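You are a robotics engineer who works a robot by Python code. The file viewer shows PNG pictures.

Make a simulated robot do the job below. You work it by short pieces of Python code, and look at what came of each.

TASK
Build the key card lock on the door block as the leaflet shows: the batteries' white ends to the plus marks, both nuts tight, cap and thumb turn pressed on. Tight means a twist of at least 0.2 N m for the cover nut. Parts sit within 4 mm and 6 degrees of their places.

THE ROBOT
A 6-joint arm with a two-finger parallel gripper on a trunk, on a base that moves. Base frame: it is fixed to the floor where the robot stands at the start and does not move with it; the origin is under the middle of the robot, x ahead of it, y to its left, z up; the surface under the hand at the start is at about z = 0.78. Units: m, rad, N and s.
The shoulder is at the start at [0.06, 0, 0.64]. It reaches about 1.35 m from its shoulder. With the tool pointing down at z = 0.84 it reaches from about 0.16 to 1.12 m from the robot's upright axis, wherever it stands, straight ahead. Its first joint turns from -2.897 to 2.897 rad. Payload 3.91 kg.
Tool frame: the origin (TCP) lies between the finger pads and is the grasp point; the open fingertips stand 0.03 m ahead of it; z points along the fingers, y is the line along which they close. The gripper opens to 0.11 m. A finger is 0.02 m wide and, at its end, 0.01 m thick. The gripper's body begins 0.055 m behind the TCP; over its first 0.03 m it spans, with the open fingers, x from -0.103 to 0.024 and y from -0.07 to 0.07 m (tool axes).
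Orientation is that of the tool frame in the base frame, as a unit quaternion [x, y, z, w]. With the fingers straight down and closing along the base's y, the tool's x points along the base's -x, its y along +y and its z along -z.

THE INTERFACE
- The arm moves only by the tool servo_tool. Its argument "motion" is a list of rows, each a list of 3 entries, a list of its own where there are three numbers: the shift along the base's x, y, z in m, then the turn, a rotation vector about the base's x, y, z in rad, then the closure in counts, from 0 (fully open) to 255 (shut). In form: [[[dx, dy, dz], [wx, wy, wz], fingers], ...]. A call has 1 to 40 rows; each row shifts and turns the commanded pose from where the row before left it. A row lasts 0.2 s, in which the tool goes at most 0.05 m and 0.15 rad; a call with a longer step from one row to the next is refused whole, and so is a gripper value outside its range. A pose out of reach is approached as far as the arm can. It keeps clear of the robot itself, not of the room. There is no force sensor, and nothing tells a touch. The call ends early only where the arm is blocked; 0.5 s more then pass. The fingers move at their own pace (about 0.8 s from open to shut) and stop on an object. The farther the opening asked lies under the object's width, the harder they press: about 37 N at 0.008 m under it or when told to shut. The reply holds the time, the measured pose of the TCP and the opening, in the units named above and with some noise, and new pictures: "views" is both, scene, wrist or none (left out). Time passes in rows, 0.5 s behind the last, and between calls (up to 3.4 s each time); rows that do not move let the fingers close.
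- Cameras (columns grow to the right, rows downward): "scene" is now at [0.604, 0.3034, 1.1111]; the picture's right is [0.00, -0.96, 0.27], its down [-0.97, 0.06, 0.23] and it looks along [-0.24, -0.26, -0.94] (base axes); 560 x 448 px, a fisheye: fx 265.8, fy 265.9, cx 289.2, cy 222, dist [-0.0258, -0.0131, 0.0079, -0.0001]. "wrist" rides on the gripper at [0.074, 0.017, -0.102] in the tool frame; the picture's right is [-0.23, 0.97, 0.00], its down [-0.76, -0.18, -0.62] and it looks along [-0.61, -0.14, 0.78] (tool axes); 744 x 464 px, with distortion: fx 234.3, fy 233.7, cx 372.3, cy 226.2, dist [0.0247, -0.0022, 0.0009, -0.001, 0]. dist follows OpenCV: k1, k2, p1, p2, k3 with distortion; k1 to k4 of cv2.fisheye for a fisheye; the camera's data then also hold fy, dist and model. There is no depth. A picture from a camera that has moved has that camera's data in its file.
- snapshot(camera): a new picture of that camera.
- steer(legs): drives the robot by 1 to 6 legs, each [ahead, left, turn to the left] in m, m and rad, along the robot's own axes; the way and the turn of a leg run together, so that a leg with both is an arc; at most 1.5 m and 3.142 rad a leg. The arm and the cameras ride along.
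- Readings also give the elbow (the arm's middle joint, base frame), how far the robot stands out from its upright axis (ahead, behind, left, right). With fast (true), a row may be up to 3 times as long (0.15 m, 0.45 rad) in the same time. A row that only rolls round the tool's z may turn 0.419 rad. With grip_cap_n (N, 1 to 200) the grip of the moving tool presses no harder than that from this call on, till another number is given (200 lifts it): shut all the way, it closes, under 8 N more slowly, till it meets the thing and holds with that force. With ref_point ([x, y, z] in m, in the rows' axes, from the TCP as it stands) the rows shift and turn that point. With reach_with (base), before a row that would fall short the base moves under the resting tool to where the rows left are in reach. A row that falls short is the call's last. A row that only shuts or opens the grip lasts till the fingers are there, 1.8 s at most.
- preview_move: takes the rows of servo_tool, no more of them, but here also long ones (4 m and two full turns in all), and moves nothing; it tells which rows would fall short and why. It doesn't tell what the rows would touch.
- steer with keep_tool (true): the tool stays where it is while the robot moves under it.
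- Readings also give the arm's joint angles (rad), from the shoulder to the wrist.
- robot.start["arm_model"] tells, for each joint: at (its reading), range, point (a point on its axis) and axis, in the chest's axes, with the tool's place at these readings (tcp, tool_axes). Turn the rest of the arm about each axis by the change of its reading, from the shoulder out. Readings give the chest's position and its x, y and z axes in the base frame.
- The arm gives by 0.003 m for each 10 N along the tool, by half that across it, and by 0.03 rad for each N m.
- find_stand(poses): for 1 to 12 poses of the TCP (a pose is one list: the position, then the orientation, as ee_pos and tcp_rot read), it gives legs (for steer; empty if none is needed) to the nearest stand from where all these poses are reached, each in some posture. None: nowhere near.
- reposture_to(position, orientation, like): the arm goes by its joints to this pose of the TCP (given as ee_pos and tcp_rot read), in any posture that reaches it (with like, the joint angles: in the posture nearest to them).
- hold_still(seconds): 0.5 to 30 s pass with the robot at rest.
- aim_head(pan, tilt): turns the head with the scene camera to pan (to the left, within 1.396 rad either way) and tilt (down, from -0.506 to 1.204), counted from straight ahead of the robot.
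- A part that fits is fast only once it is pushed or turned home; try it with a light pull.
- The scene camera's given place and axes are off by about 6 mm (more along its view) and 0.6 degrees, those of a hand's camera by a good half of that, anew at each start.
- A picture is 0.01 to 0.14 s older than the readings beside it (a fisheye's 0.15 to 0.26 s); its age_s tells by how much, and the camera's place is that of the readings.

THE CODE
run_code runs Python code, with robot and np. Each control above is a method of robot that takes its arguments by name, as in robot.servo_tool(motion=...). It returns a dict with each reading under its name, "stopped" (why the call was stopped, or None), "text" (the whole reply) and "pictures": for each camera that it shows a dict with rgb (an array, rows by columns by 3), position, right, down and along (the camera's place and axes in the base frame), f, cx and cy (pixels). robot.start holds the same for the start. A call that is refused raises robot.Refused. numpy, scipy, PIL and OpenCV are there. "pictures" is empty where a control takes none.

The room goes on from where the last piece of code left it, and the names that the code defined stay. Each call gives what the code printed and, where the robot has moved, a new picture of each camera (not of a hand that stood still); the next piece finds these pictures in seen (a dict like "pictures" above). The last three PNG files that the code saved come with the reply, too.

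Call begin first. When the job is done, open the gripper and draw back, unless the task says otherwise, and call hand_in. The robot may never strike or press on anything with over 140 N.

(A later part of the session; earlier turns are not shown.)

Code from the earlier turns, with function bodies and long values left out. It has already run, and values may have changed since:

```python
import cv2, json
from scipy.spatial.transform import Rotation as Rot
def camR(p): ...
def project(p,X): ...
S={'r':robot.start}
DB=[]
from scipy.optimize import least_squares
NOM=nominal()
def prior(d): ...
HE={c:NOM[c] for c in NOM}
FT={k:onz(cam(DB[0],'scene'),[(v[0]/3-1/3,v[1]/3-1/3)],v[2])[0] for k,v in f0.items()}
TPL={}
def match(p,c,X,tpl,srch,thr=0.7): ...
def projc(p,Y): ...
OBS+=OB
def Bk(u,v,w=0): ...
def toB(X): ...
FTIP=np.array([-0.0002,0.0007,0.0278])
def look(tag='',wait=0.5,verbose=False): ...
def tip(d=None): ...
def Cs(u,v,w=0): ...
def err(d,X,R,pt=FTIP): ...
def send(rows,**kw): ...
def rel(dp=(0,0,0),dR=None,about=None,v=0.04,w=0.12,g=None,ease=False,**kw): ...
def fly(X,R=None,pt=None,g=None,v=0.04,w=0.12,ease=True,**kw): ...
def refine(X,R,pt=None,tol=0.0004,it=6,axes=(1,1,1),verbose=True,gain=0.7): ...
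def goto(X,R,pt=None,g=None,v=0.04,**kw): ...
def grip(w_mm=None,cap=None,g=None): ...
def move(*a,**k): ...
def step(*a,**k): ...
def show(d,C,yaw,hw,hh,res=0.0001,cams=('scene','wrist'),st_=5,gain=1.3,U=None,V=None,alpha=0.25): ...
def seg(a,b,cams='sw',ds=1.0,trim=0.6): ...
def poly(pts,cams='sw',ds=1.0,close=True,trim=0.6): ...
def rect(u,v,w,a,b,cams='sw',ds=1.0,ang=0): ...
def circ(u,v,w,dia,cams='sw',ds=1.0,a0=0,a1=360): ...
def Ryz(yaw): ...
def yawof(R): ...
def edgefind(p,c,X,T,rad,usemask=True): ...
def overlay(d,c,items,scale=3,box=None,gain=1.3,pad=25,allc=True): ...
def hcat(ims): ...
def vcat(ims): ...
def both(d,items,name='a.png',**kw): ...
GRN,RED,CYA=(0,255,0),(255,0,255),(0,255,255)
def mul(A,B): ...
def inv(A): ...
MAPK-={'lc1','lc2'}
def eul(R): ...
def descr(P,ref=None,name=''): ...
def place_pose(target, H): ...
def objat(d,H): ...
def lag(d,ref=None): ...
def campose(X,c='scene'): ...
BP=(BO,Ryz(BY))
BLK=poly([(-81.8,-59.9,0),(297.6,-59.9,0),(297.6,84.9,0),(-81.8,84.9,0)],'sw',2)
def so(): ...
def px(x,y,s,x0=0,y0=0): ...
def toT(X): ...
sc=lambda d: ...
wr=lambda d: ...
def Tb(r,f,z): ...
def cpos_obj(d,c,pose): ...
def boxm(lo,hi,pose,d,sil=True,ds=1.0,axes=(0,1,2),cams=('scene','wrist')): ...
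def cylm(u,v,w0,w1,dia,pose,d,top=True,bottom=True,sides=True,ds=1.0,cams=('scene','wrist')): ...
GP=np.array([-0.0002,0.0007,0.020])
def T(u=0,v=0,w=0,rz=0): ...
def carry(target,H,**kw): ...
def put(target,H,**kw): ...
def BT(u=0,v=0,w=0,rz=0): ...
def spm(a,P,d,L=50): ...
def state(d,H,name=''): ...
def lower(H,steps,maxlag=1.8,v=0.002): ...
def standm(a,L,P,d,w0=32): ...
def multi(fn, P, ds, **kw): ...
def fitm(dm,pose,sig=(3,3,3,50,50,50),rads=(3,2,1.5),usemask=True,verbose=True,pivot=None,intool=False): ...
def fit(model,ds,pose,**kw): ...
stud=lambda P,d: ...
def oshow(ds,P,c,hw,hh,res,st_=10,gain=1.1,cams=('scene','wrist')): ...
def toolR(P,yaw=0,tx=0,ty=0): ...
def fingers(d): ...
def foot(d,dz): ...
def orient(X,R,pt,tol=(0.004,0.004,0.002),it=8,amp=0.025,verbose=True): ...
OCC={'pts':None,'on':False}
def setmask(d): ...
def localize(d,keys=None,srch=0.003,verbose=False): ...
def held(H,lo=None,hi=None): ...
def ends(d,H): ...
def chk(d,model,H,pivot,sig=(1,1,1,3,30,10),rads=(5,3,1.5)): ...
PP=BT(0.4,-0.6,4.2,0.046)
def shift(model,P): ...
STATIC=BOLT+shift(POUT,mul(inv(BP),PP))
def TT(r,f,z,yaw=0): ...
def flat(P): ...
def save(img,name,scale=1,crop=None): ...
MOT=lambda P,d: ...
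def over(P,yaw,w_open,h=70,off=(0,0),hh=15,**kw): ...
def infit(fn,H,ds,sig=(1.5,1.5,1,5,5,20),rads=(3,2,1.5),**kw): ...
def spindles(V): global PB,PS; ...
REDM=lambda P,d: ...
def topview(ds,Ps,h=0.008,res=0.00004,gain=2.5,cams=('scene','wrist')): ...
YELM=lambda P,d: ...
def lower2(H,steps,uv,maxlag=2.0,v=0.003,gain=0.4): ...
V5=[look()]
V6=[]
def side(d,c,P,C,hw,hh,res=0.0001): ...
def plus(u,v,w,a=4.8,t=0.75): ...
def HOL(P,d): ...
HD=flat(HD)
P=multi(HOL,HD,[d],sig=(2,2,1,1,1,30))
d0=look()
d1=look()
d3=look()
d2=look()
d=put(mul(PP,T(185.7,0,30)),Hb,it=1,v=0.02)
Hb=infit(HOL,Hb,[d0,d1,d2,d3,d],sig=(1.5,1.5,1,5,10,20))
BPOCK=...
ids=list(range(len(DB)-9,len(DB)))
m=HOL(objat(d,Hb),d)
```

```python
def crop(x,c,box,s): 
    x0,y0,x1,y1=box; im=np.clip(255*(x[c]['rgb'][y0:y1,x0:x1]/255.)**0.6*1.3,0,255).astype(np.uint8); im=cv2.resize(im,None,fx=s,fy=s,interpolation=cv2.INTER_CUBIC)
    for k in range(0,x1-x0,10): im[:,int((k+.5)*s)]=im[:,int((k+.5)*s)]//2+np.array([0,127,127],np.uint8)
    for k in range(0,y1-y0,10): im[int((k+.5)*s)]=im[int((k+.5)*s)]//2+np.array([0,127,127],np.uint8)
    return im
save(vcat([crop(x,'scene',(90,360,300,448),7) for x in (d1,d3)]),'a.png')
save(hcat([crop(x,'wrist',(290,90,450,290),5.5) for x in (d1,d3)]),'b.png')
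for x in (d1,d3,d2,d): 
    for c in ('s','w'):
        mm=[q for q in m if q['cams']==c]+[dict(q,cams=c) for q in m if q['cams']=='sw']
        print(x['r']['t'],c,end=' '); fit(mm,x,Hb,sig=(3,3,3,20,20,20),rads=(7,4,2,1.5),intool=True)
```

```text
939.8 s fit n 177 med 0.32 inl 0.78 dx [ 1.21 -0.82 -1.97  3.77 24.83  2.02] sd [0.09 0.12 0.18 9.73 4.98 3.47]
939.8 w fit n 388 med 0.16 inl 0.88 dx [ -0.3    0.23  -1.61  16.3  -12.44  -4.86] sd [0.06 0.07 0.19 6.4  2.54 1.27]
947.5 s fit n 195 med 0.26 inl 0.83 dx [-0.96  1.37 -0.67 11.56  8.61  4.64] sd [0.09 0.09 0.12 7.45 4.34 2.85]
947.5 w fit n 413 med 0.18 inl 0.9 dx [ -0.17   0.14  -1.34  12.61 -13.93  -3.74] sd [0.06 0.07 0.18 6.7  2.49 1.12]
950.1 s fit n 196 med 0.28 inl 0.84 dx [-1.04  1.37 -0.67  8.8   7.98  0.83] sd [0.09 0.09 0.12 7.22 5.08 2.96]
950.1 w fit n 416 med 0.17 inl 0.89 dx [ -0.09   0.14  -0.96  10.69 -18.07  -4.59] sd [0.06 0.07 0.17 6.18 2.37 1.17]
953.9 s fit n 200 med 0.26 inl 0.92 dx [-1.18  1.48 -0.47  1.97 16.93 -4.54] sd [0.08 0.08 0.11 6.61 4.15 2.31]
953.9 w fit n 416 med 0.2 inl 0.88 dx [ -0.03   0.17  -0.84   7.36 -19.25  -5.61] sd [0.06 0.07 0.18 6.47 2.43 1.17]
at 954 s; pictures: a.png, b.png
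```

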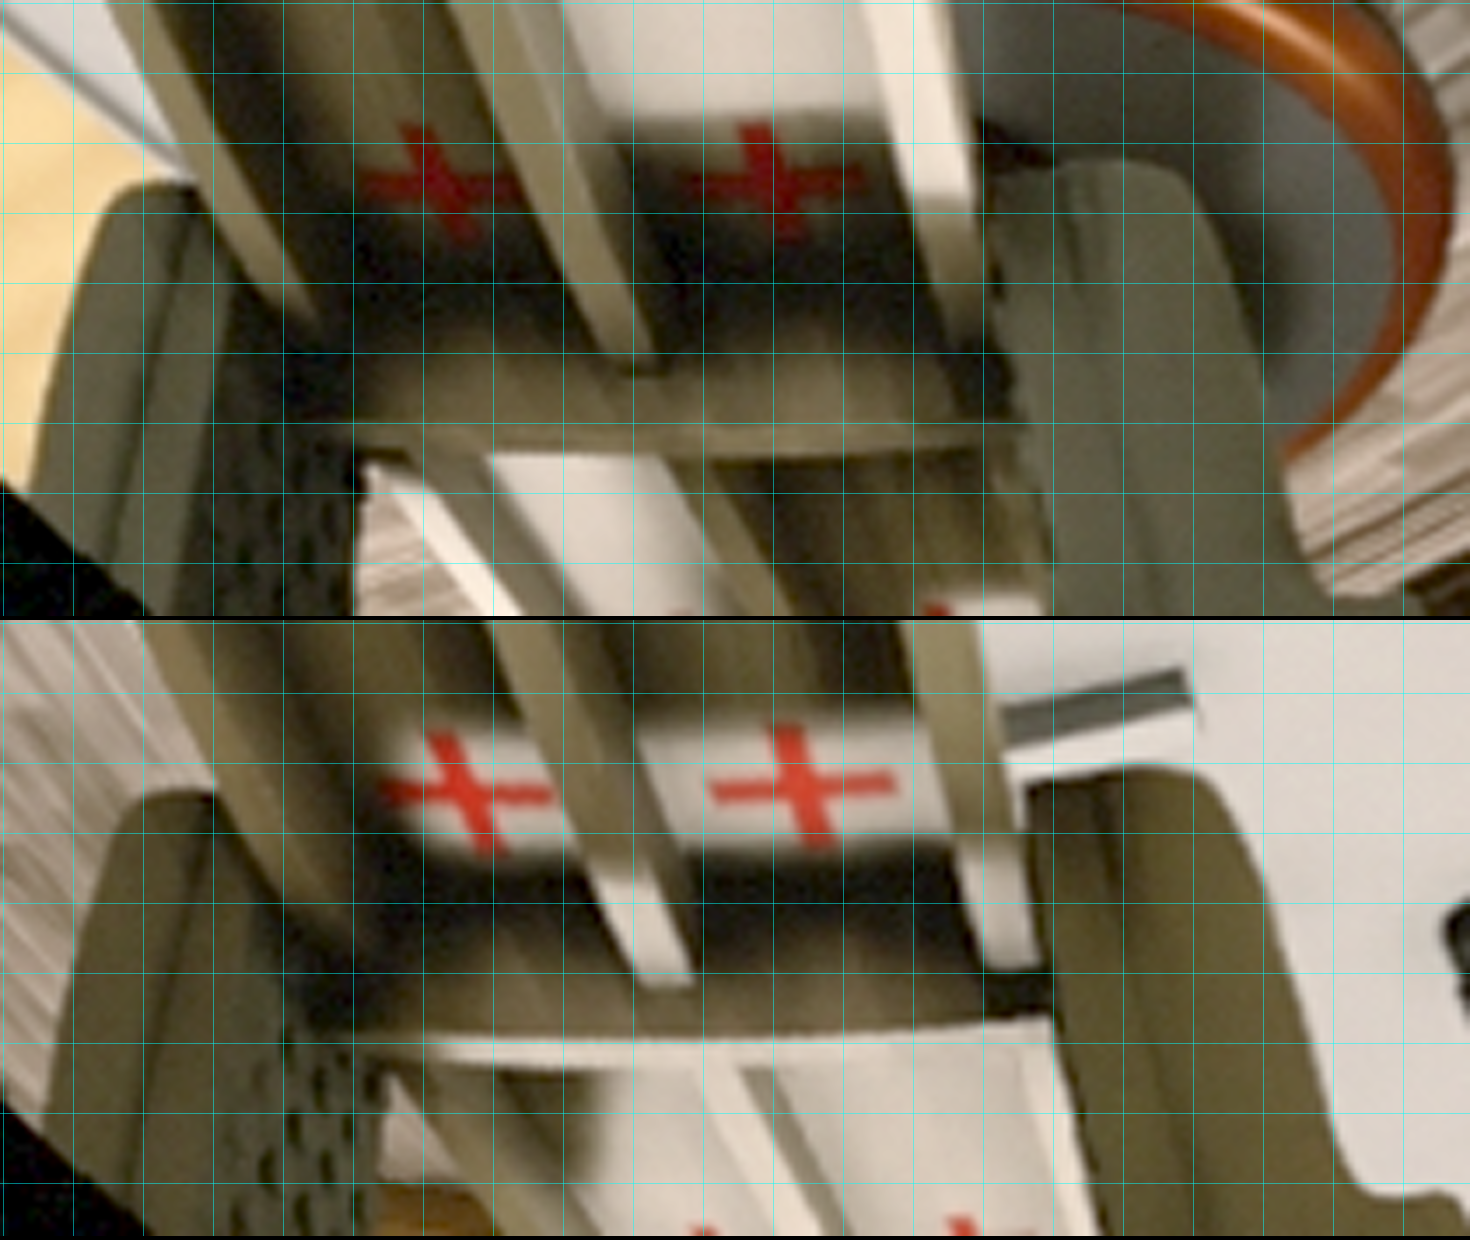

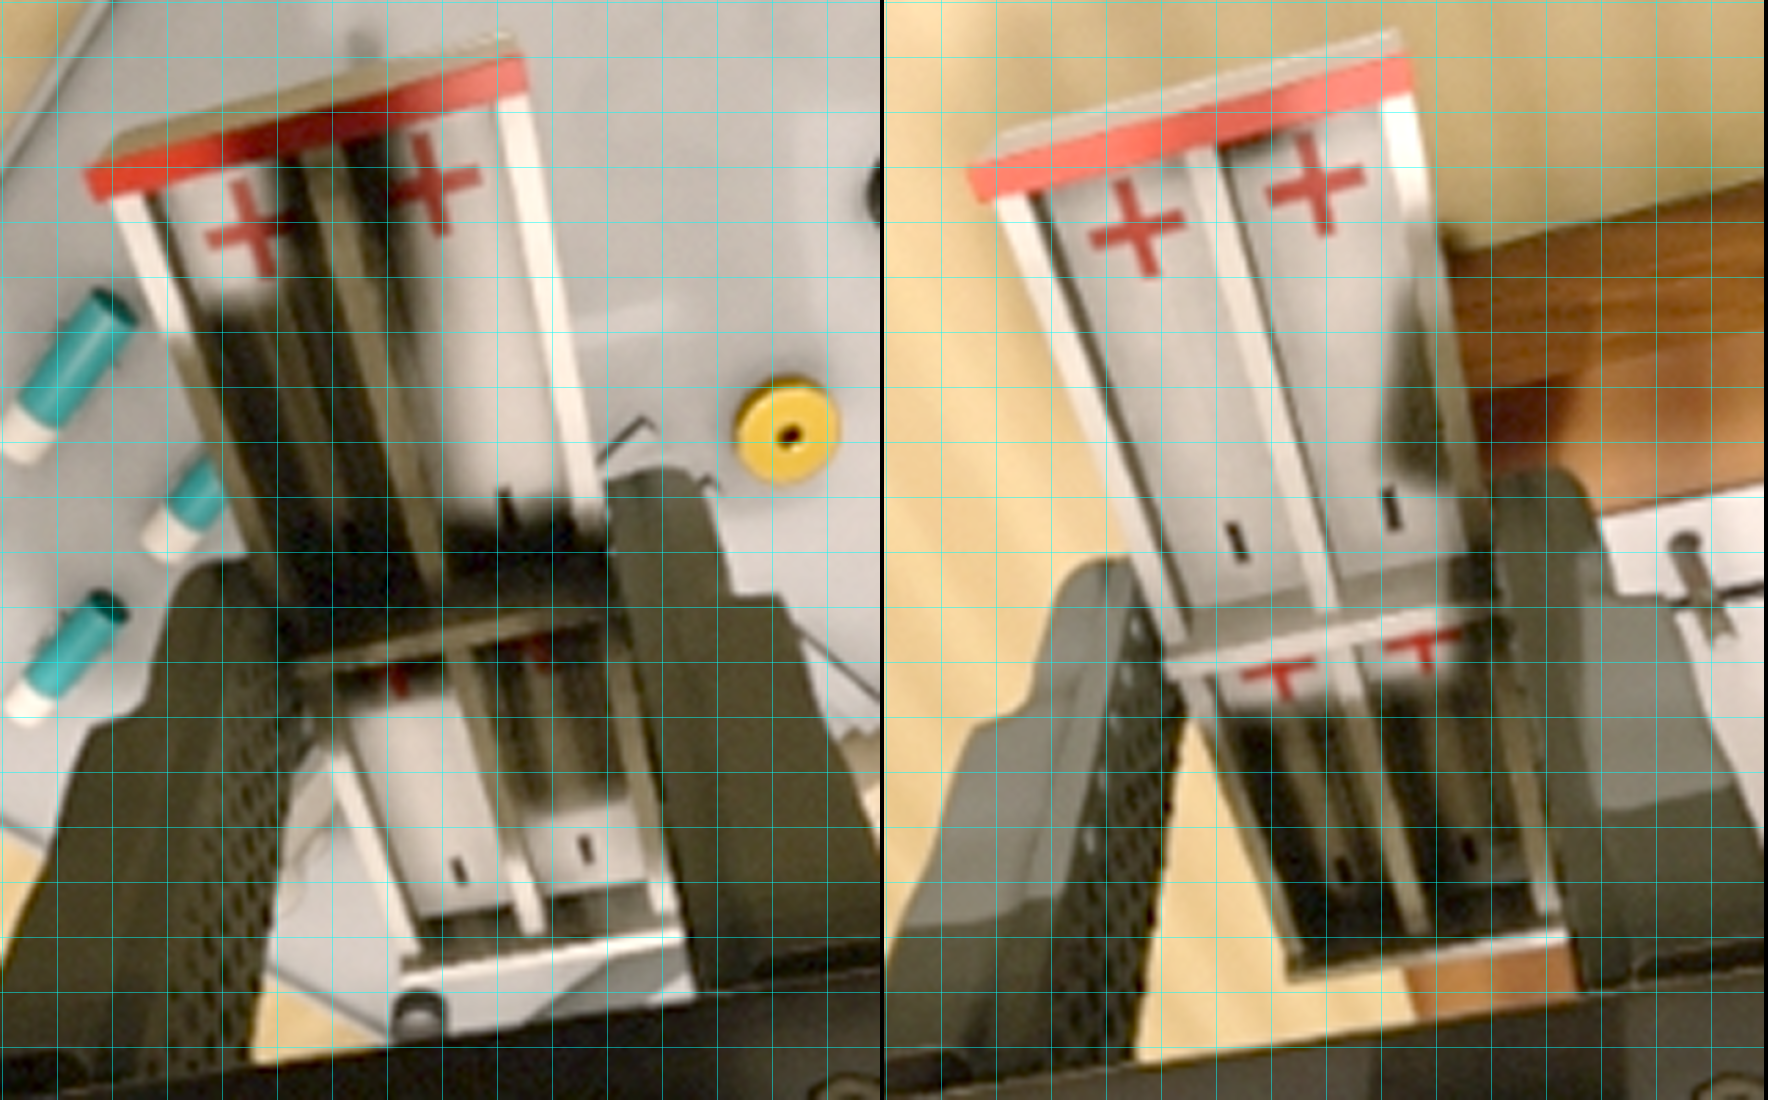

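```python
import inspect
for i in range(416,425):
    d=DB[i]; p,R,_=prior(d); print(i,round(d['r']['t'],1),toB(p+R.apply(FTIP)).round(1),round(yawof(R),1),d['r']['grip_width'])
save(vcat([hcat([DB[i]['scene']['rgb'] for i in (419,420,421)]),hcat([DB[i]['scene']['rgb'] for i in (422,423,424)])]),'a.png')
save(hcat([DB[i]['wrist']['rgb'] for i in (420,424)]),'b.png')
```

```text
416 932.1 [696.7  98.2 -79.1] 73.3 0.0504
417 932.8 [696.6  98.5 -78.7] 73.3 0.0504
418 935.0 [696.9  98.1 -78.9] 73.3 0.0384
419 936.6 [696.5  98.7 -58.3] 73.2 0.0384
420 939.8 [695.5  99.  111. ] 73.2 0.0384
421 947.5 [328.8  58.8 114.5] -171.0 0.0384
422 950.1 [186.9  -2.8 103.4] -171.0 0.0384
423 952.9 [185.9  -1.8  24.8] -171.0 0.0384
424 953.9 [186.7  -0.4  24.7] -171.0 0.0384
at 954 s; pictures: a.png, b.png
```

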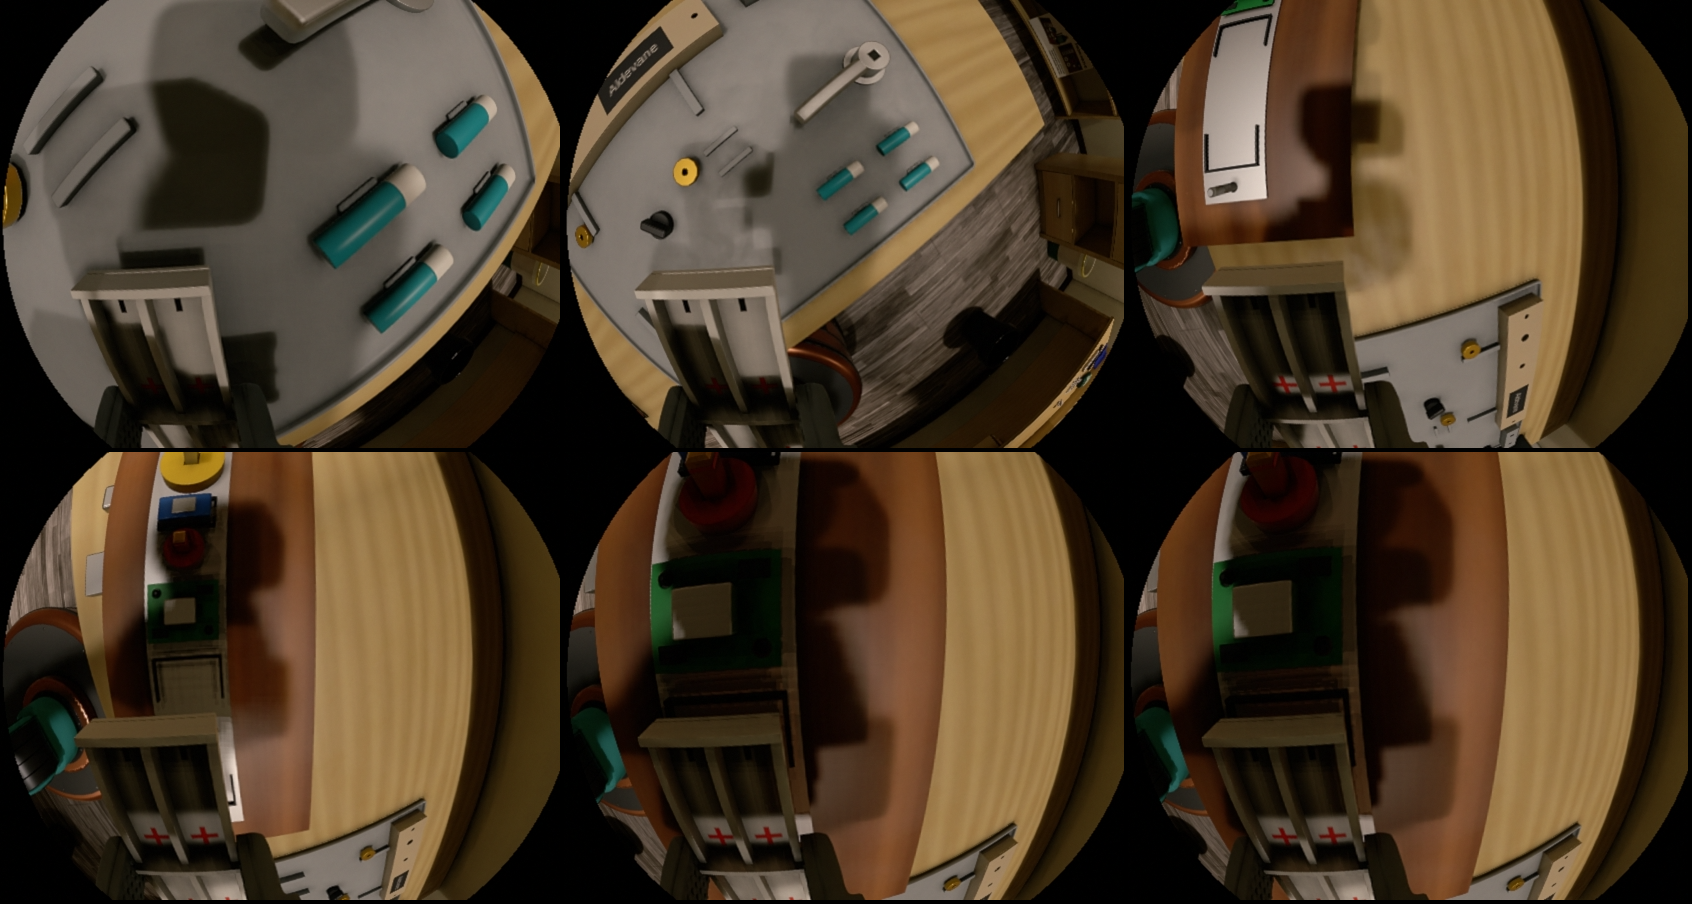

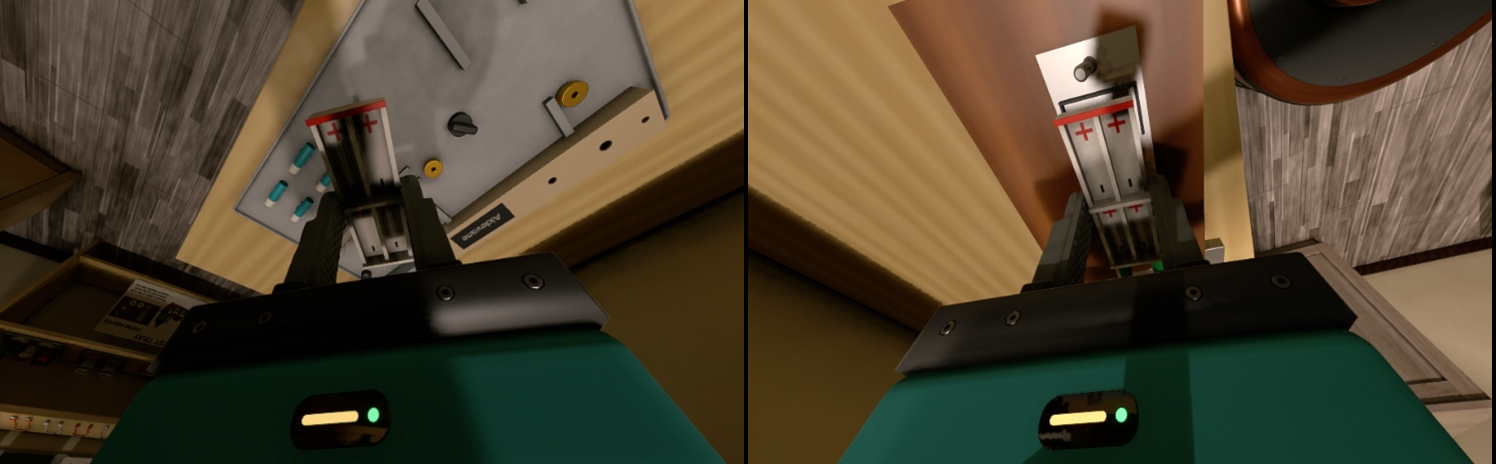

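```python
HE_OLD={c:(HE[c][0].copy(),HE[c][1]) for c in HE}
for d in DB[:421]: d['he']=HE_OLD
def cam(d,c,pose=None):
    p,R=pose if pose is not None else d.get('pose',None) or prior(d)[:2]
    he=d.get('he',HE)
    q=dict(d[c]); q['position']=p+R.apply(he[c][0]); M=(R*he[c][1]).as_matrix()
    q['right'],q['down'],q['along']=M.T
    return q
def tcam(d,c): return cam(d,c,(np.zeros(3),Rot.identity()))
def fingermask(c,w):
    m=np.zeros((448,560),np.uint8) if c=='scene' else np.ones((464,744),np.uint8)
    if c=='scene': cv2.circle(m,(289,222),275,1,-1)
    else: cv2.fillPoly(m,[np.array([(80,464),(145,365),(185,302),(555,250),(600,255),(612,325),(720,464)])],0)
    p=tcam(DB[-1],c)
    for s in(-1,1):
        for z0,z1,t in((0.0,0.029,0.011),(-0.03,0.001,0.016),(-0.05,-0.03,0.018)):
            P=np.array([[x,0.0007+s*(w/2+y),z] for x in(-0.0107,0.0107) for y in(-0.0008,t) for z in(z0,z1)])
            uv=project(p,P); cv2.fillConvexPoly(m,cv2.convexHull(np.round(uv).astype(np.int32)),0)
    return m

def hefit(ds,worldfn,toolfn=None,rads=(6,4,2.5,1.5),pts=None,sp=0.0004,sr=0.0007,which='scene'):
    # joint fit of one camera's mount and the views' poses
    n=len(ds); x=np.zeros(6+6*n); h0=HE[which]; pr=[prior(d)[:2] for d in ds]
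    def app(x):
        HE[which]=(h0[0]+x[:3],Rot.from_rotvec(x[3:6])*h0[1])
        for i,d in enumerate(ds): y=x[6+6*i:12+6*i]; d['pose']=(pr[i][0]+y[:3],Rot.from_rotvec(y[3:])*pr[i][1])
    for rad in rads:
        app(x); M=[]; PM=[]
        for d in ds:
            for intool,fn in((False,worldfn),(True,toolfn)):
                if fn is None: continue
                OCC['on']=not intool; setmask(d); OCC['on']=False
                for model,(p_,R_) in fn(d):
                    for c in HE:
                        if intool and c!=which: continue
                        mm=[m for m in model if c[0] in m['cams']]
                        if not mm: continue
                        X=p_+R_.apply(np.vstack([m['P'] for m in mm])); T_=R_.apply(np.vstack([m['T'] for m in mm])); p=tcam(d,c) if intool else cam(d,c)
                        q,nn,ok,g=edgefind(p,c,X,T_,rad if c==which else min(rad,2.5),True)
                        L=np.linalg.norm(X-p['position'],axis=1); wd=1/np.sqrt(1+(0.00015*p['f']/L/0.3)**2)
                        if ok.any(): M.append((d,c,intool,X[ok],q[ok],nn[ok],(np.sqrt(np.minimum(g,25)/25)*wd)[ok]))
            if pts:
                OCC['on']=True; setmask(d); OCC['on']=False
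                for c in HE:
                    p=cam(d,c)
                    for k in pts:
                        D=FT[k]-p['position']; L=np.linalg.norm(D)
                        if L>0.45 or -D[2]/L<0.4: continue
                        m=match(p,c,FT[k],TPL[k],0.002+rad*0.0012,0.8)
                        if m: PM.append((d,c,FT[k],m[0],max(0.3,0.00015/L*250)))
        sc_=max(0.35,rad*0.2)
        def f(x,raw=False):
            app(x); E=[((project(tcam(d,c) if it else cam(d,c),X)-q)*nn).sum(1)*(1 if raw else w) for d,c,it,X,q,nn,w in M]
            Pe=[(project(cam(d,c),X)[0]-uv)/(1 if raw else s*sc_/0.35) for d,c,X,uv,s in PM]
            if raw: return E,Pe
            e=np.concatenate(E)/sc_; e=np.sign(e)*np.sqrt(np.log1p(e**2))*0.7
            pe=np.concatenate(Pe) if Pe else np.zeros(0); pe=np.sign(pe)*np.sqrt(4*np.log1p(pe**2/4))
            y=x[6:].reshape(n,6)
            return np.r_[e,pe,x[:3]/0.005,x[3:6]/0.03,(y[:,:3]/sp).ravel(),(y[:,3:]/sr).ravel()]
        s=least_squares(f,x,x_scale=1e-3,max_nfev=15); x=s.x
        print(rad,'dHE',(x[:6]*1000).round(2))
    E,Pe=f(x,True); sd=np.sqrt(np.diag(np.linalg.inv(s.jac.T@s.jac)))*1000
    print('sd',sd[:6].round(2)); print('pose dev',(x[6:].reshape(n,6)*1000).round(2))
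    for m,e in zip(M,E): print(round(m[0]['r']['t'],1),m[1],m[2],len(e),np.median(np.abs(e)).round(2),(np.abs(e)<0.7).mean().round(2))
    print([(m[1][0],e.round(1)) for m,e in zip(PM,Pe)])
    app(x); return x
x=hefit(DB[421:425],lambda d:[(BLK+STATIC,BP)],lambda d:[(HOL(objat(d,Hb),d),Hb)],pts=MAPK)
print('total vs old',(HE['scene'][0]-HE_OLD['scene'][0])*1000,np.degrees((HE['scene'][1]*HE_OLD['scene'][1].inv()).as_rotvec()))
save(vcat([hcat([overlay(d,'scene',[(BLK+STATIC,BP,(0,255,0)),(HOL(objat(d,Hb),d),objat(d,Hb),(255,0,255))],scale=1.7,box=(0,0,560,448)) for d in DB[i:i+2]]) for i in (421,423)]),'a.png')
```

```text
6 dHE [ 1.2   1.43  0.05  0.61 -0.75  0.28]
4 dHE [ 1.18  1.48 -0.2   0.2   0.24  0.32]
2.5 dHE [ 1.16  1.5  -0.21 -0.09  0.35 -0.07]
1.5 dHE [ 1.15  1.52 -0.18 -0.16  0.4  -0.34]
sd [0.04 0.04 0.04 0.34 0.39 0.28]
pose dev [[ 1.33  1.02 -0.55 -0.26 -1.4  -0.85]
 [ 1.9   0.59 -0.77  0.28  0.91 -1.6 ]
 [ 1.49  0.74 -0.71 -1.07  0.76 -1.32]
 [ 1.05  0.79 -0.74 -1.16  0.77 -1.42]]
947.5 scene False 389 0.14 0.97
947.5 wrist False 210 0.18 0.98
947.5 scene True 189 0.48 0.71
950.1 scene False 627 0.2 0.98
950.1 wrist False 375 0.2 0.91
950.1 scene True 192 0.37 0.74
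952.9 scene False 334 0.15 0.98
952.9 wrist False 305 0.2 0.96
952.9 scene True 192 0.42 0.8
953.9 scene False 331 0.15 0.99
953.9 wrist False 307 0.19 0.91
953.9 scene True 192 0.41 0.79
[('s', array([0.2, 0. ])), ('s', array([0.2, 0. ])), ('s', array([0.2, 0.2])), ('s', array([0.2, 0.1])), ('w', array([-1.8, -1.5]))]
total vs old [ 1.1528  1.5164 -0.1834] [-0.009   0.023  -0.0195]
at 954 s; pictures: a.png
```

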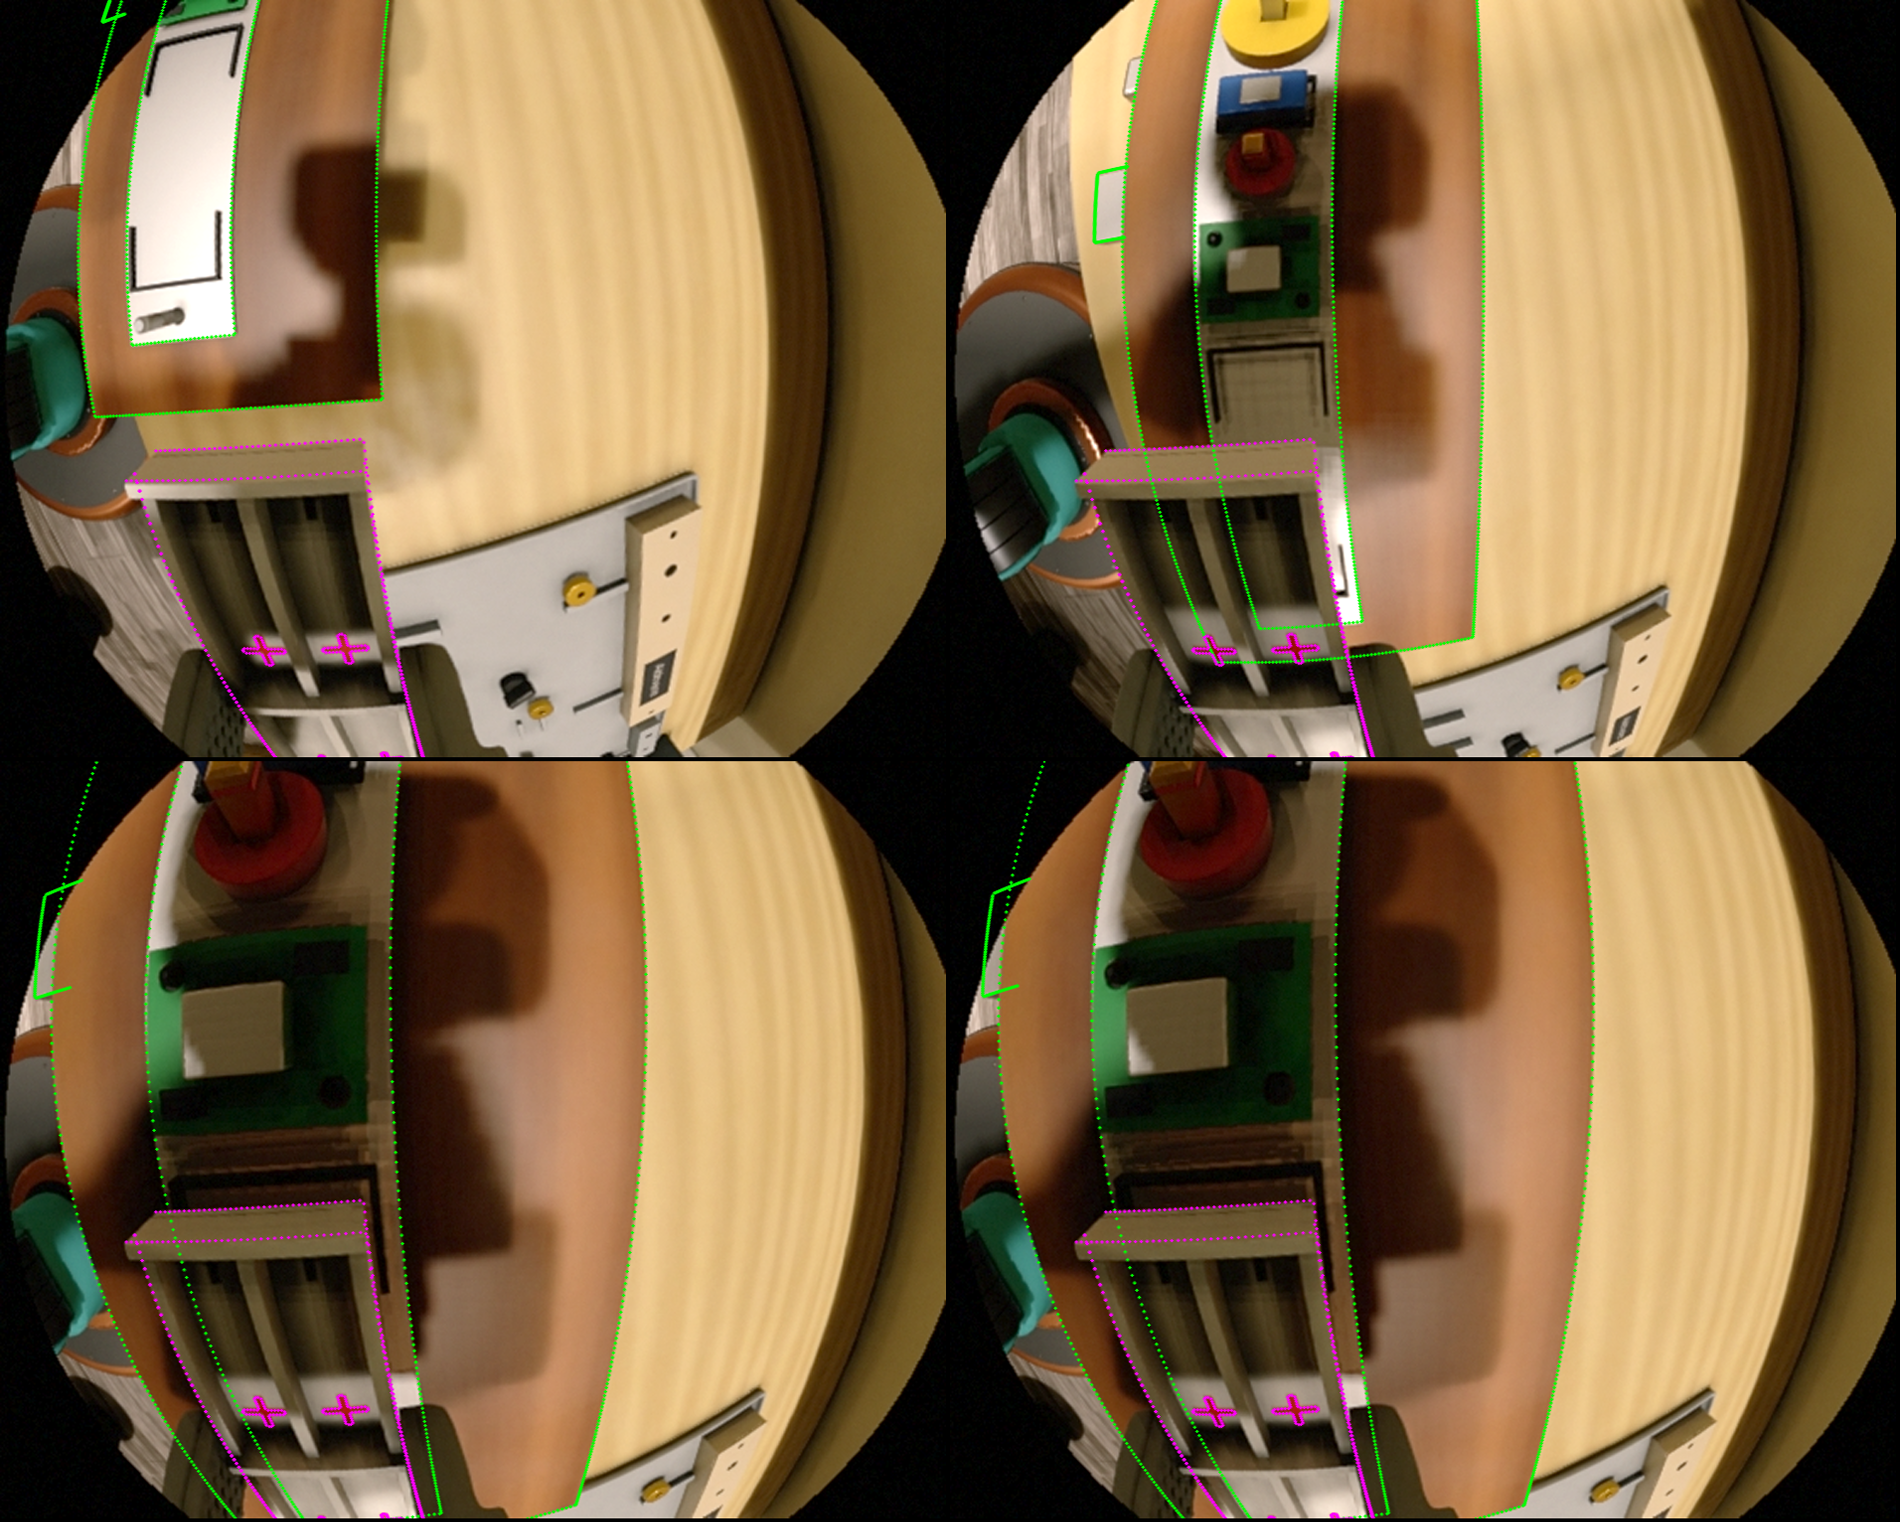

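```python
last=None
for i,d in enumerate(DB):
    if 'pose' not in d or i<150: continue
    p,R,_=prior(d); b=toB(p); y=round(yawof(R))
    key=(round(y/10),d.get('nloc')==-1)
    if key!=last or i>416:
        dv=(d['pose'][0]-p)*1000
        print(i,round(d['r']['t']),y,b.round(0),'nloc',d.get('nloc'),'dev',dv.round(2),'w',d['r']['grip_width'])
    last=key
```

```text
150 341 109 [865. 366.  20.] nloc 1 dev [0.16 0.24 0.32] w 0.0048
152 356 99 [ 66.  -6. 103.] nloc -1 dev [ 0.14 -0.38  0.08] w 0.0048
176 397 109 [812. 358.  62.] nloc 3 dev [-0.34  0.09  0.28] w 0.0238
187 426 99 [ -1.  -5. 135.] nloc -1 dev [ 0.06 -0.79 -0.35] w 0.0069
211 468 108 [578. 168.  58.] nloc 37 dev [0.01 0.33 0.03] w 0.0588
215 480 19 [704. 261.  59.] nloc 26 dev [-0.26  0.65 -0.55] w 0.0588
224 502 108 [683. 146. 119.] nloc 21 dev [-0.4  -0.1   0.44] w 0.056
225 511 18 [677. 255. -27.] nloc 2 dev [ 0.09 -0.25 -0.27] w 0.0587
235 535 9 [104.  -1. 108.] nloc -1 dev [-0.39 -0.06 -0.22] w 0.0511
269 581 99 [179. -59. 113.] nloc -1 dev [ 0.39  0.19 -0.25] w 0.0634
272 596 109 [460.  87.  19.] nloc 5 dev [ 0.08  0.04 -0.36] w 0.0634
275 607 19 [414. 168.  18.] nloc 6 dev [ 0.78  0.19 -0.39] w 0.0634
276 615 109 [465. 155. -33.] nloc 4 dev [ 0.45 -0.46 -0.2 ] w 0.0243
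284 634 98 [101.  -1. 103.] nloc -1 dev [ 0.12 -0.43  0.06] w 0.0132
297 664 9 [442. 202. -28.] nloc 3 dev [ 0.74  0.03 -0.46] w 0.0411
303 681 9 [ 37.  -0. 134.] nloc -1 dev [ 0.51 -0.14 -0.83] w 0.0312
318 707 99 [ 40. -76. 129.] nloc -1 dev [ 0.68 -0.25  0.09] w 0.0402
320 715 9 [-52.  -1. 127.] nloc -1 dev [0.72 0.07 0.15] w 0.0402
321 729 42 [740. 216. -32.] nloc 3 dev [0.09 0.6  0.61] w 0.0359
330 749 9 [247.  58. 144.] nloc -1 dev [ 0.11 -0.69 -0.14] w 0.0226
342 766 5 [65. -1. 68.] nloc -1 dev [ 0.45 -0.2  -0.6 ] w 0.0226
343 767 6 [65. -1. 65.] nloc -1 dev [ 0.31 -0.25  0.06] w 0.0226
355 784 5 [ 65.  -1. 112.] nloc -1 dev [ 0.5  -0.45  0.15] w 0.0336
356 795 50 [522. 165. -31.] nloc 2 dev [0.04 0.36 0.16] w 0.0535
365 812 9 [249.  60. 155.] nloc -1 dev [ 0.   -0.41 -0.05] w 0.0406
378 839 99 [ 21. -76. 138.] nloc -1 dev [0.14 0.13 0.18] w 0.0406
380 849 9 [ -1.  -2. 105.] nloc -1 dev [ 0.61  0.87 -0.33] w 0.0406
403 885 99 [ 19. -75. 137.] nloc -1 dev [ 1.19 -0.25  0.1 ] w 0.0538
406 901 109 [683.  34.  18.] nloc 1 dev [-0.14  0.11 -0.33] w 0.0538
408 906 74 [706.  67.  17.] nloc 2 dev [-0.21  0.21 -0.02] w 0.0538
409 909 109 [815.  35.  17.] nloc 0 dev [0. 0. 0.] w 0.0538
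411 917 19 [762.  98.  17.] nloc 0 dev [0. 0. 0.] w 0.0538
412 927 73 [696.  98. -32.] nloc 0 dev [0. 0. 0.] w 0.0504
417 933 73 [697.  98. -51.] nloc 0 dev [0. 0. 0.] w 0.0504
418 935 73 [698.  98. -51.] nloc 0 dev [0. 0. 0.] w 0.0384
419 937 73 [697.  98. -31.] nloc 0 dev [0. 0. 0.] w 0.0384
420 940 73 [696.  98. 139.] nloc 7 dev [-0.13  0.06  0.09] w 0.0384
421 948 -171 [329.  60. 142.] nloc -1 dev [ 1.33  1.02 -0.55] w 0.0384
422 950 -171 [187.  -2. 131.] nloc -1 dev [ 1.9   0.59 -0.77] w 0.0384
423 953 -171 [186.  -1.  53.] nloc -1 dev [ 1.49  0.74 -0.71] w 0.0384
424 954 -171 [187.   1.  52.] nloc -1 dev [ 1.05  0.79 -0.74] w 0.0384
at 954 s; pictures: none, as the robot has not moved
```

```python
for i in (403,406,408,409,411,412,420,421,424): print(i,np.round(DB[i]['r'].get('joints',DB[i]['r'].get('arm_joints',[0])),2))
print(DB[424]['r'].keys())
save(vcat([hcat([crop(DB[i],'scene',(40,330,340,448),3) for i in pr_]) for pr_ in ((403,406),(408,409),(411,412),(420,424))]),'a.png')
print(S['r']['text'])
```

```text
403 [0]
406 [0]
408 [0]
409 [0]
411 [0]
412 [0]
420 [0]
421 [0]
424 [0]
dict_keys(['stopped', 't', 'ee_pos', 'tcp_rot', 'grip_width', 'joint angles', 'elbow', 'robot x, y, heading', 'stands out', 'chest position', 'chest axes', 'head pan, tilt'])
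t: 953.9
ee_pos: [0.4764, 0.2182, 0.9224]
tcp_rot: [0.761, -0.649, -0.005, 0.002]
grip_width: 0.0384
joint angles: [-0.482, -0.195, 0.0, 2.039, 0.005, 1.304, -1.246]
elbow: [-0.0037, -0.0304, 1.2307]
robot x, y, heading: [-0.0021, 0.004, 0.002]
stands out: [0.542, 0.305, 0.342, 0.305]
chest position: [0.0619, 0.0004, 0.6388]
chest axes: [[1.0, 0.0, -0.0019], [0.0, 1.0, -0.0005], [0.0019, 0.0005, 1.0]]
head pan, tilt: [-0.274, 0.239]
at 954 s; pictures: a.png
```

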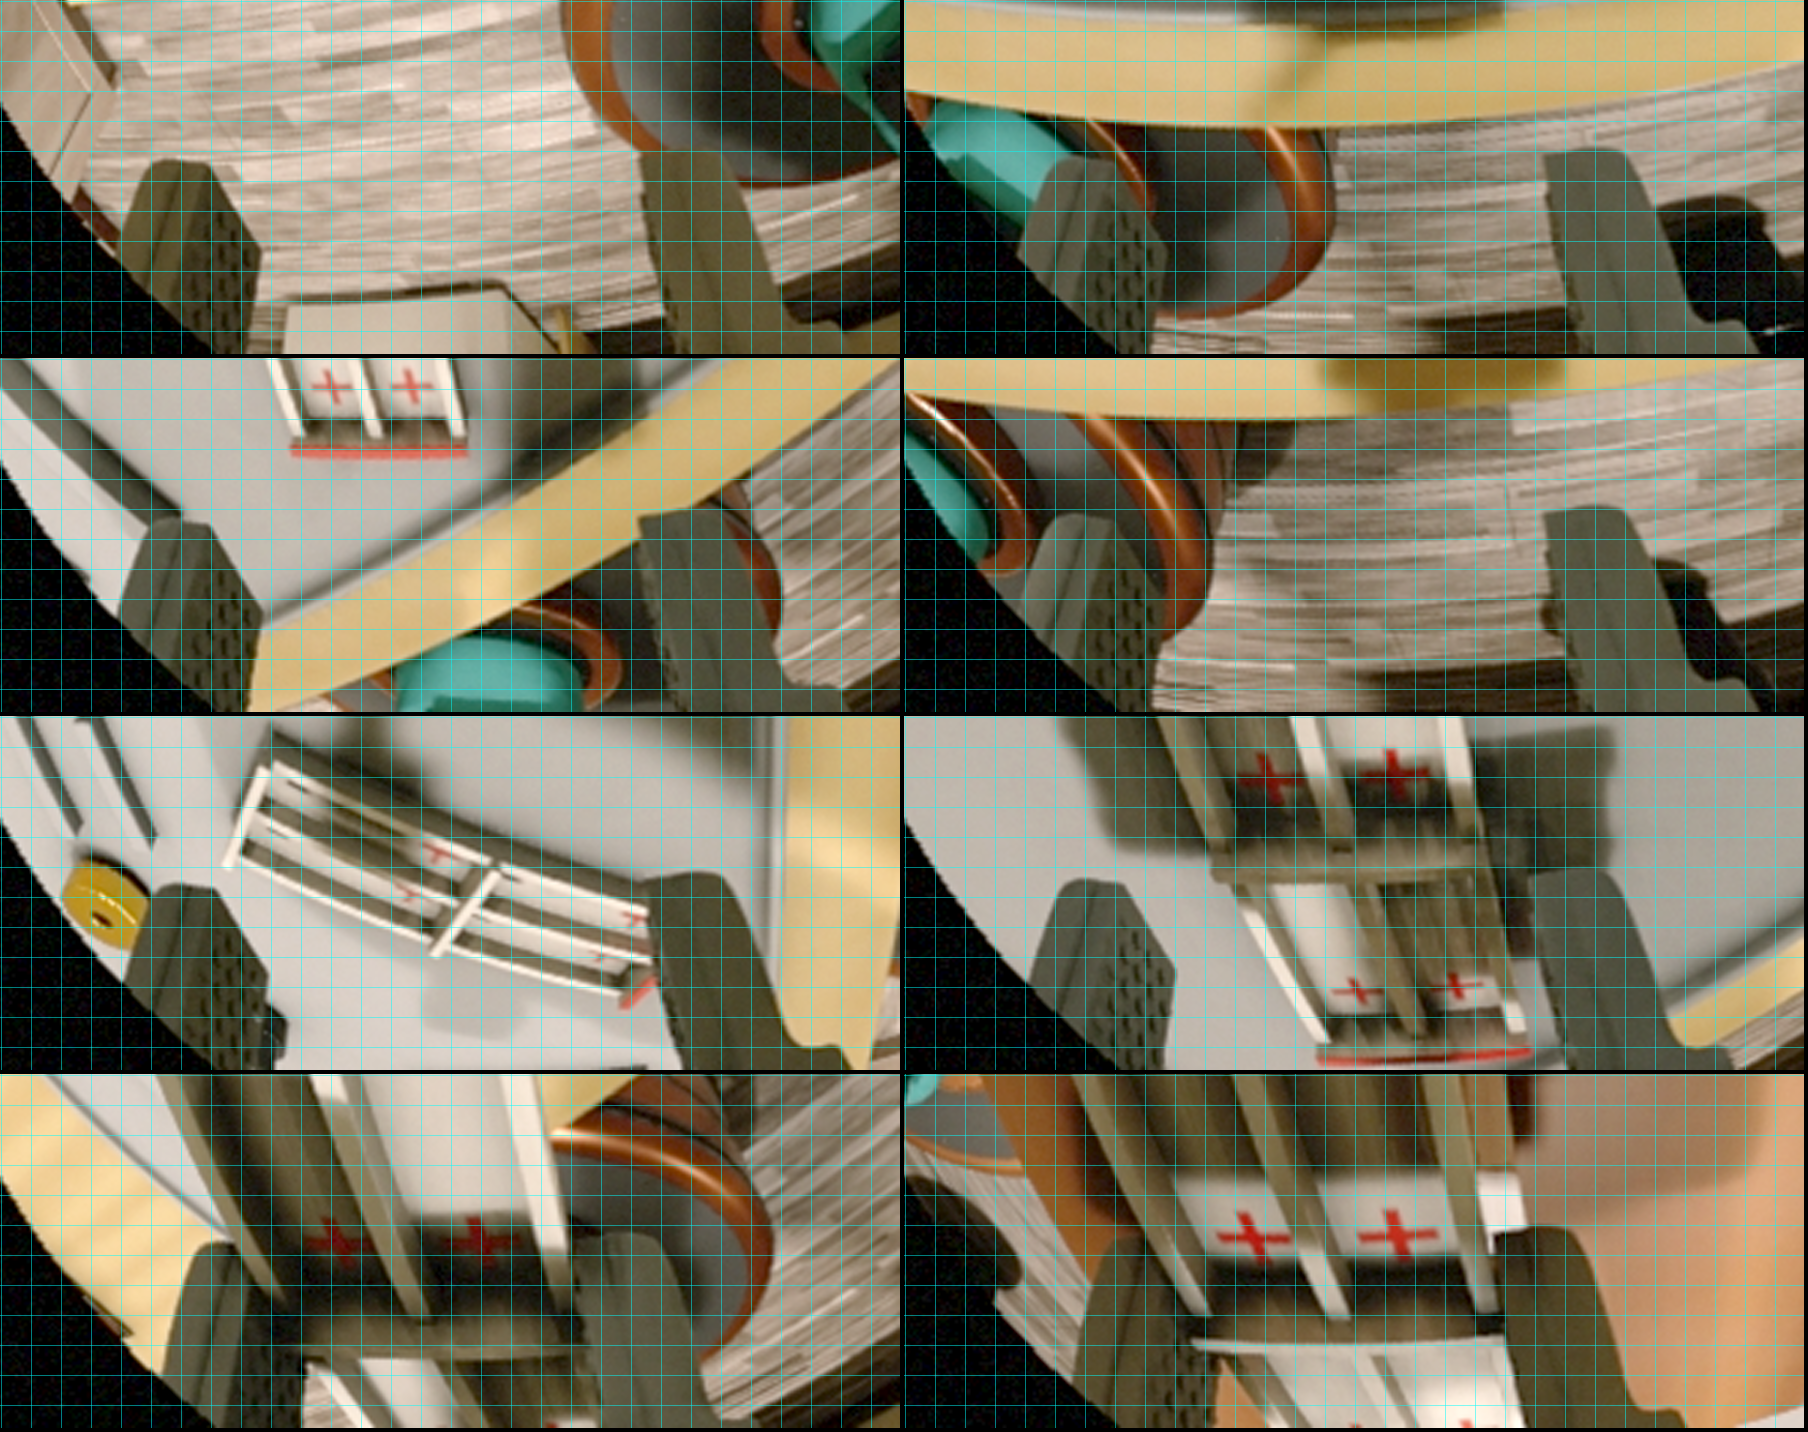

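```python
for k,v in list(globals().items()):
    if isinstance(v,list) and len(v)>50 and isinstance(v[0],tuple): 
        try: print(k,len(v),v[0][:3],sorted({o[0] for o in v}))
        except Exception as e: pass
print([(i,round(yawof(prior(DB[i])[1])),round(float(np.degrees(np.arccos(-prior(DB[i])[1].apply([0,0,1])[2]))))) for i in range(0,40)])
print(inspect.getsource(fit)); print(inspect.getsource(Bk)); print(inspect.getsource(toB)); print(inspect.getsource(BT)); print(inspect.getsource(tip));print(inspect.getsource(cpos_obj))
print(BP, GP, len(BLK), len(STATIC))
```

```text
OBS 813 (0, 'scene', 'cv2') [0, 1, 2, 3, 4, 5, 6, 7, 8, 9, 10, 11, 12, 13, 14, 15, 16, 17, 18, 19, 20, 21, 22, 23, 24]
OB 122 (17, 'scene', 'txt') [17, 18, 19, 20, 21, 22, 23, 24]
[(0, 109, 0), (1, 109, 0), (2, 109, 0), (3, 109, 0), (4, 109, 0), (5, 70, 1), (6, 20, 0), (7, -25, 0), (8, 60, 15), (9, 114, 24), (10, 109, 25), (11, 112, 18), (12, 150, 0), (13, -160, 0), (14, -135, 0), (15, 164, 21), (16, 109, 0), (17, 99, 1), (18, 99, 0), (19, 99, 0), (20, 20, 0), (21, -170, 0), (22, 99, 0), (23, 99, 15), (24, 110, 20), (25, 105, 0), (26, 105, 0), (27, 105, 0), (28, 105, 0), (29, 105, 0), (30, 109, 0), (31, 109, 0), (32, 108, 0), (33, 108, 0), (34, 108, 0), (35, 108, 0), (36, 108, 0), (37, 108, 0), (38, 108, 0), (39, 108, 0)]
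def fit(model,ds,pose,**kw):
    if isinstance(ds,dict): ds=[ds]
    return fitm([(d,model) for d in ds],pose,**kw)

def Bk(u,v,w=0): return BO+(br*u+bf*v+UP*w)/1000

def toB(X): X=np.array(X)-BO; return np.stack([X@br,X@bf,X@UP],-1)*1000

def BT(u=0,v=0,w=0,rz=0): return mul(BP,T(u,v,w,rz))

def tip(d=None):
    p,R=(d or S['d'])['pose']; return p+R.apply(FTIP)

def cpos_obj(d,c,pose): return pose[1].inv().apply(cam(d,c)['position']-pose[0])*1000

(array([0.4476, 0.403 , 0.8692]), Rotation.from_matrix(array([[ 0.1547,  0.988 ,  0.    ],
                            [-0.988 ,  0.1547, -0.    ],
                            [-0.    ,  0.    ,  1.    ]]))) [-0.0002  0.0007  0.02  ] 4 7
at 954 s; pictures: none, as the robot has not moved
```

```python
import time,copy
def BA2(OBS,use_o=True,sp=0.0006,sr=0.001,spx=0.3):
    views=sorted({o[0] for o in OBS}); keys=sorted({o[2] for o in OBS}); cs=['scene','wrist']
    vi=np.array([views.index(o[0]) for o in OBS]); ki=np.array([keys.index(o[2]) for o in OBS]); ci=np.array([cs.index(o[1]) for o in OBS]); uv=np.array([o[3] for o in OBS])
    pr=[prior(DB[i]) for i in views]; pp=np.array([a[0] for a in pr]); pR=Rot.concatenate([a[1] for a in pr])
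    X0=np.array([FT[k] for k in keys]); nv=len(views); nk=len(keys)
    ht=np.array([HE_OLD[c][0] for c in cs]); hR=Rot.concatenate([HE_OLD[c][1] for c in cs])
    def un(x): return x[:12].reshape(2,6),x[12:15],x[15:18],x[18:18+6*nv].reshape(nv,6),x[18+6*nv:].reshape(nk,3)
    def f(x,raw=False):
        h,o,ro,v,k=un(x); R=Rot.from_rotvec(v[:,3:])*pR; P=pp+v[:,:3]; X=X0+k
        Rv=R[vi]; Pc=P[vi]+Rv.apply((ht+h[:,:3])[ci])+(ci==0)[:,None]*o
        D=X[ki]-Pc; D[ci==0]=Rot.from_rotvec(-ro).apply(D[ci==0])
        Y=(Rot.from_rotvec(h[:,3:])*hR)[ci].inv().apply(Rv.inv().apply(D))
        e=np.zeros((len(OBS),2))
        for j,c in enumerate(cs): e[ci==j]=projc(DB[0][c],Y[ci==j])-uv[ci==j]
        if raw: return e
        e/=spx; n=np.linalg.norm(e,axis=1,keepdims=True)+1e-9; e=e*np.sqrt(4*np.log1p(n**2/4))/n
        return np.r_[e.ravel(),(v[:,:3]/sp).ravel(),(v[:,3:]/sr).ravel(),(k*20).ravel(),h.ravel()*50,o*(300 if use_o else 1e6),ro*(200 if use_o>1 else 1e6)]
    s=least_squares(f,np.zeros(18+6*nv+3*nk),x_scale=0.001,max_nfev=30)
    h,o,ro,v,k=un(s.x); n=np.linalg.norm(f(s.x,True),axis=1); sd=np.sqrt(np.diag(np.linalg.inv(s.jac.T@s.jac)))*1000
    print('cost',round(s.cost,1),'med',np.median(n[ci==0]).round(3),np.median(n[ci==1]).round(3),'\n h',(h*1000).round(2),'\n o',(o*1000).round(2),'ro',(ro*1000).round(2),'sd',sd[:18].round(2),'\n pose dev',(v.std(0)*1000).round(2),'feat shift',(np.median(k,0)*1000).round(2))
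    return dict(he={c:(ht[j]+h[j,:3],Rot.from_rotvec(h[j,3:])*hR[j]) for j,c in enumerate(cs)},o=o,ro=ro,k=dict(zip(keys,k)),v=dict(zip(views,v)))
t0=time.time()
B0=BA2(OBS,0); print(time.time()-t0); B1=BA2(OBS,1); B2=BA2(OBS,2)
```

```text
cost 582.5 med 0.212 0.307 
 h [[-0.  0.  0.  0.  0. -0.]
 [-0.  0.  0.  0.  0. -0.]] 
 o [-0. -0. -0.] ro [-0.  0. -0.] sd [0.2  0.19 0.74 0.46 0.52 0.57 0.26 0.23 0.75 0.46 0.62 0.59 0.   0.
 0.   0.   0.   0.  ] 
 pose dev [0.27 0.26 0.36 0.33 0.33 0.52] feat shift [ 0.  0. -0.]
13.091970682144165
cost 287.0 med 0.129 0.147 
 h [[-0.18  0.23 -0.65  0.28  0.07 -0.35]
 [ 0.12 -0.21  1.33  0.91  0.53  0.88]] 
 o [-0.31 -1.12 -2.07] ro [-0. -0. -0.] sd [0.2  0.19 0.74 0.44 0.5  0.57 0.25 0.22 0.75 0.44 0.57 0.58 0.04 0.04
 0.17 0.   0.   0.  ] 
 pose dev [0.28 0.26 0.31 0.34 0.37 0.55] feat shift [-0.24 -0.85 -1.32]
cost 284.5 med 0.128 0.142 
 h [[-0.16  0.1  -0.58 -0.31  0.04 -1.06]
 [ 0.1  -0.09  1.41  1.3   0.59  0.89]] 
 o [-0.35 -0.86 -2.09] ro [-1.03 -0.17 -0.84] sd [0.2  0.2  0.74 0.51 0.5  0.77 0.25 0.23 0.76 0.48 0.6  0.58 0.15 0.14
 0.17 0.54 0.59 0.58] 
 pose dev [0.28 0.26 0.31 0.35 0.38 0.54] feat shift [-0.24 -0.82 -1.33]
at 954 s; pictures: none, as the robot has not moved
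```

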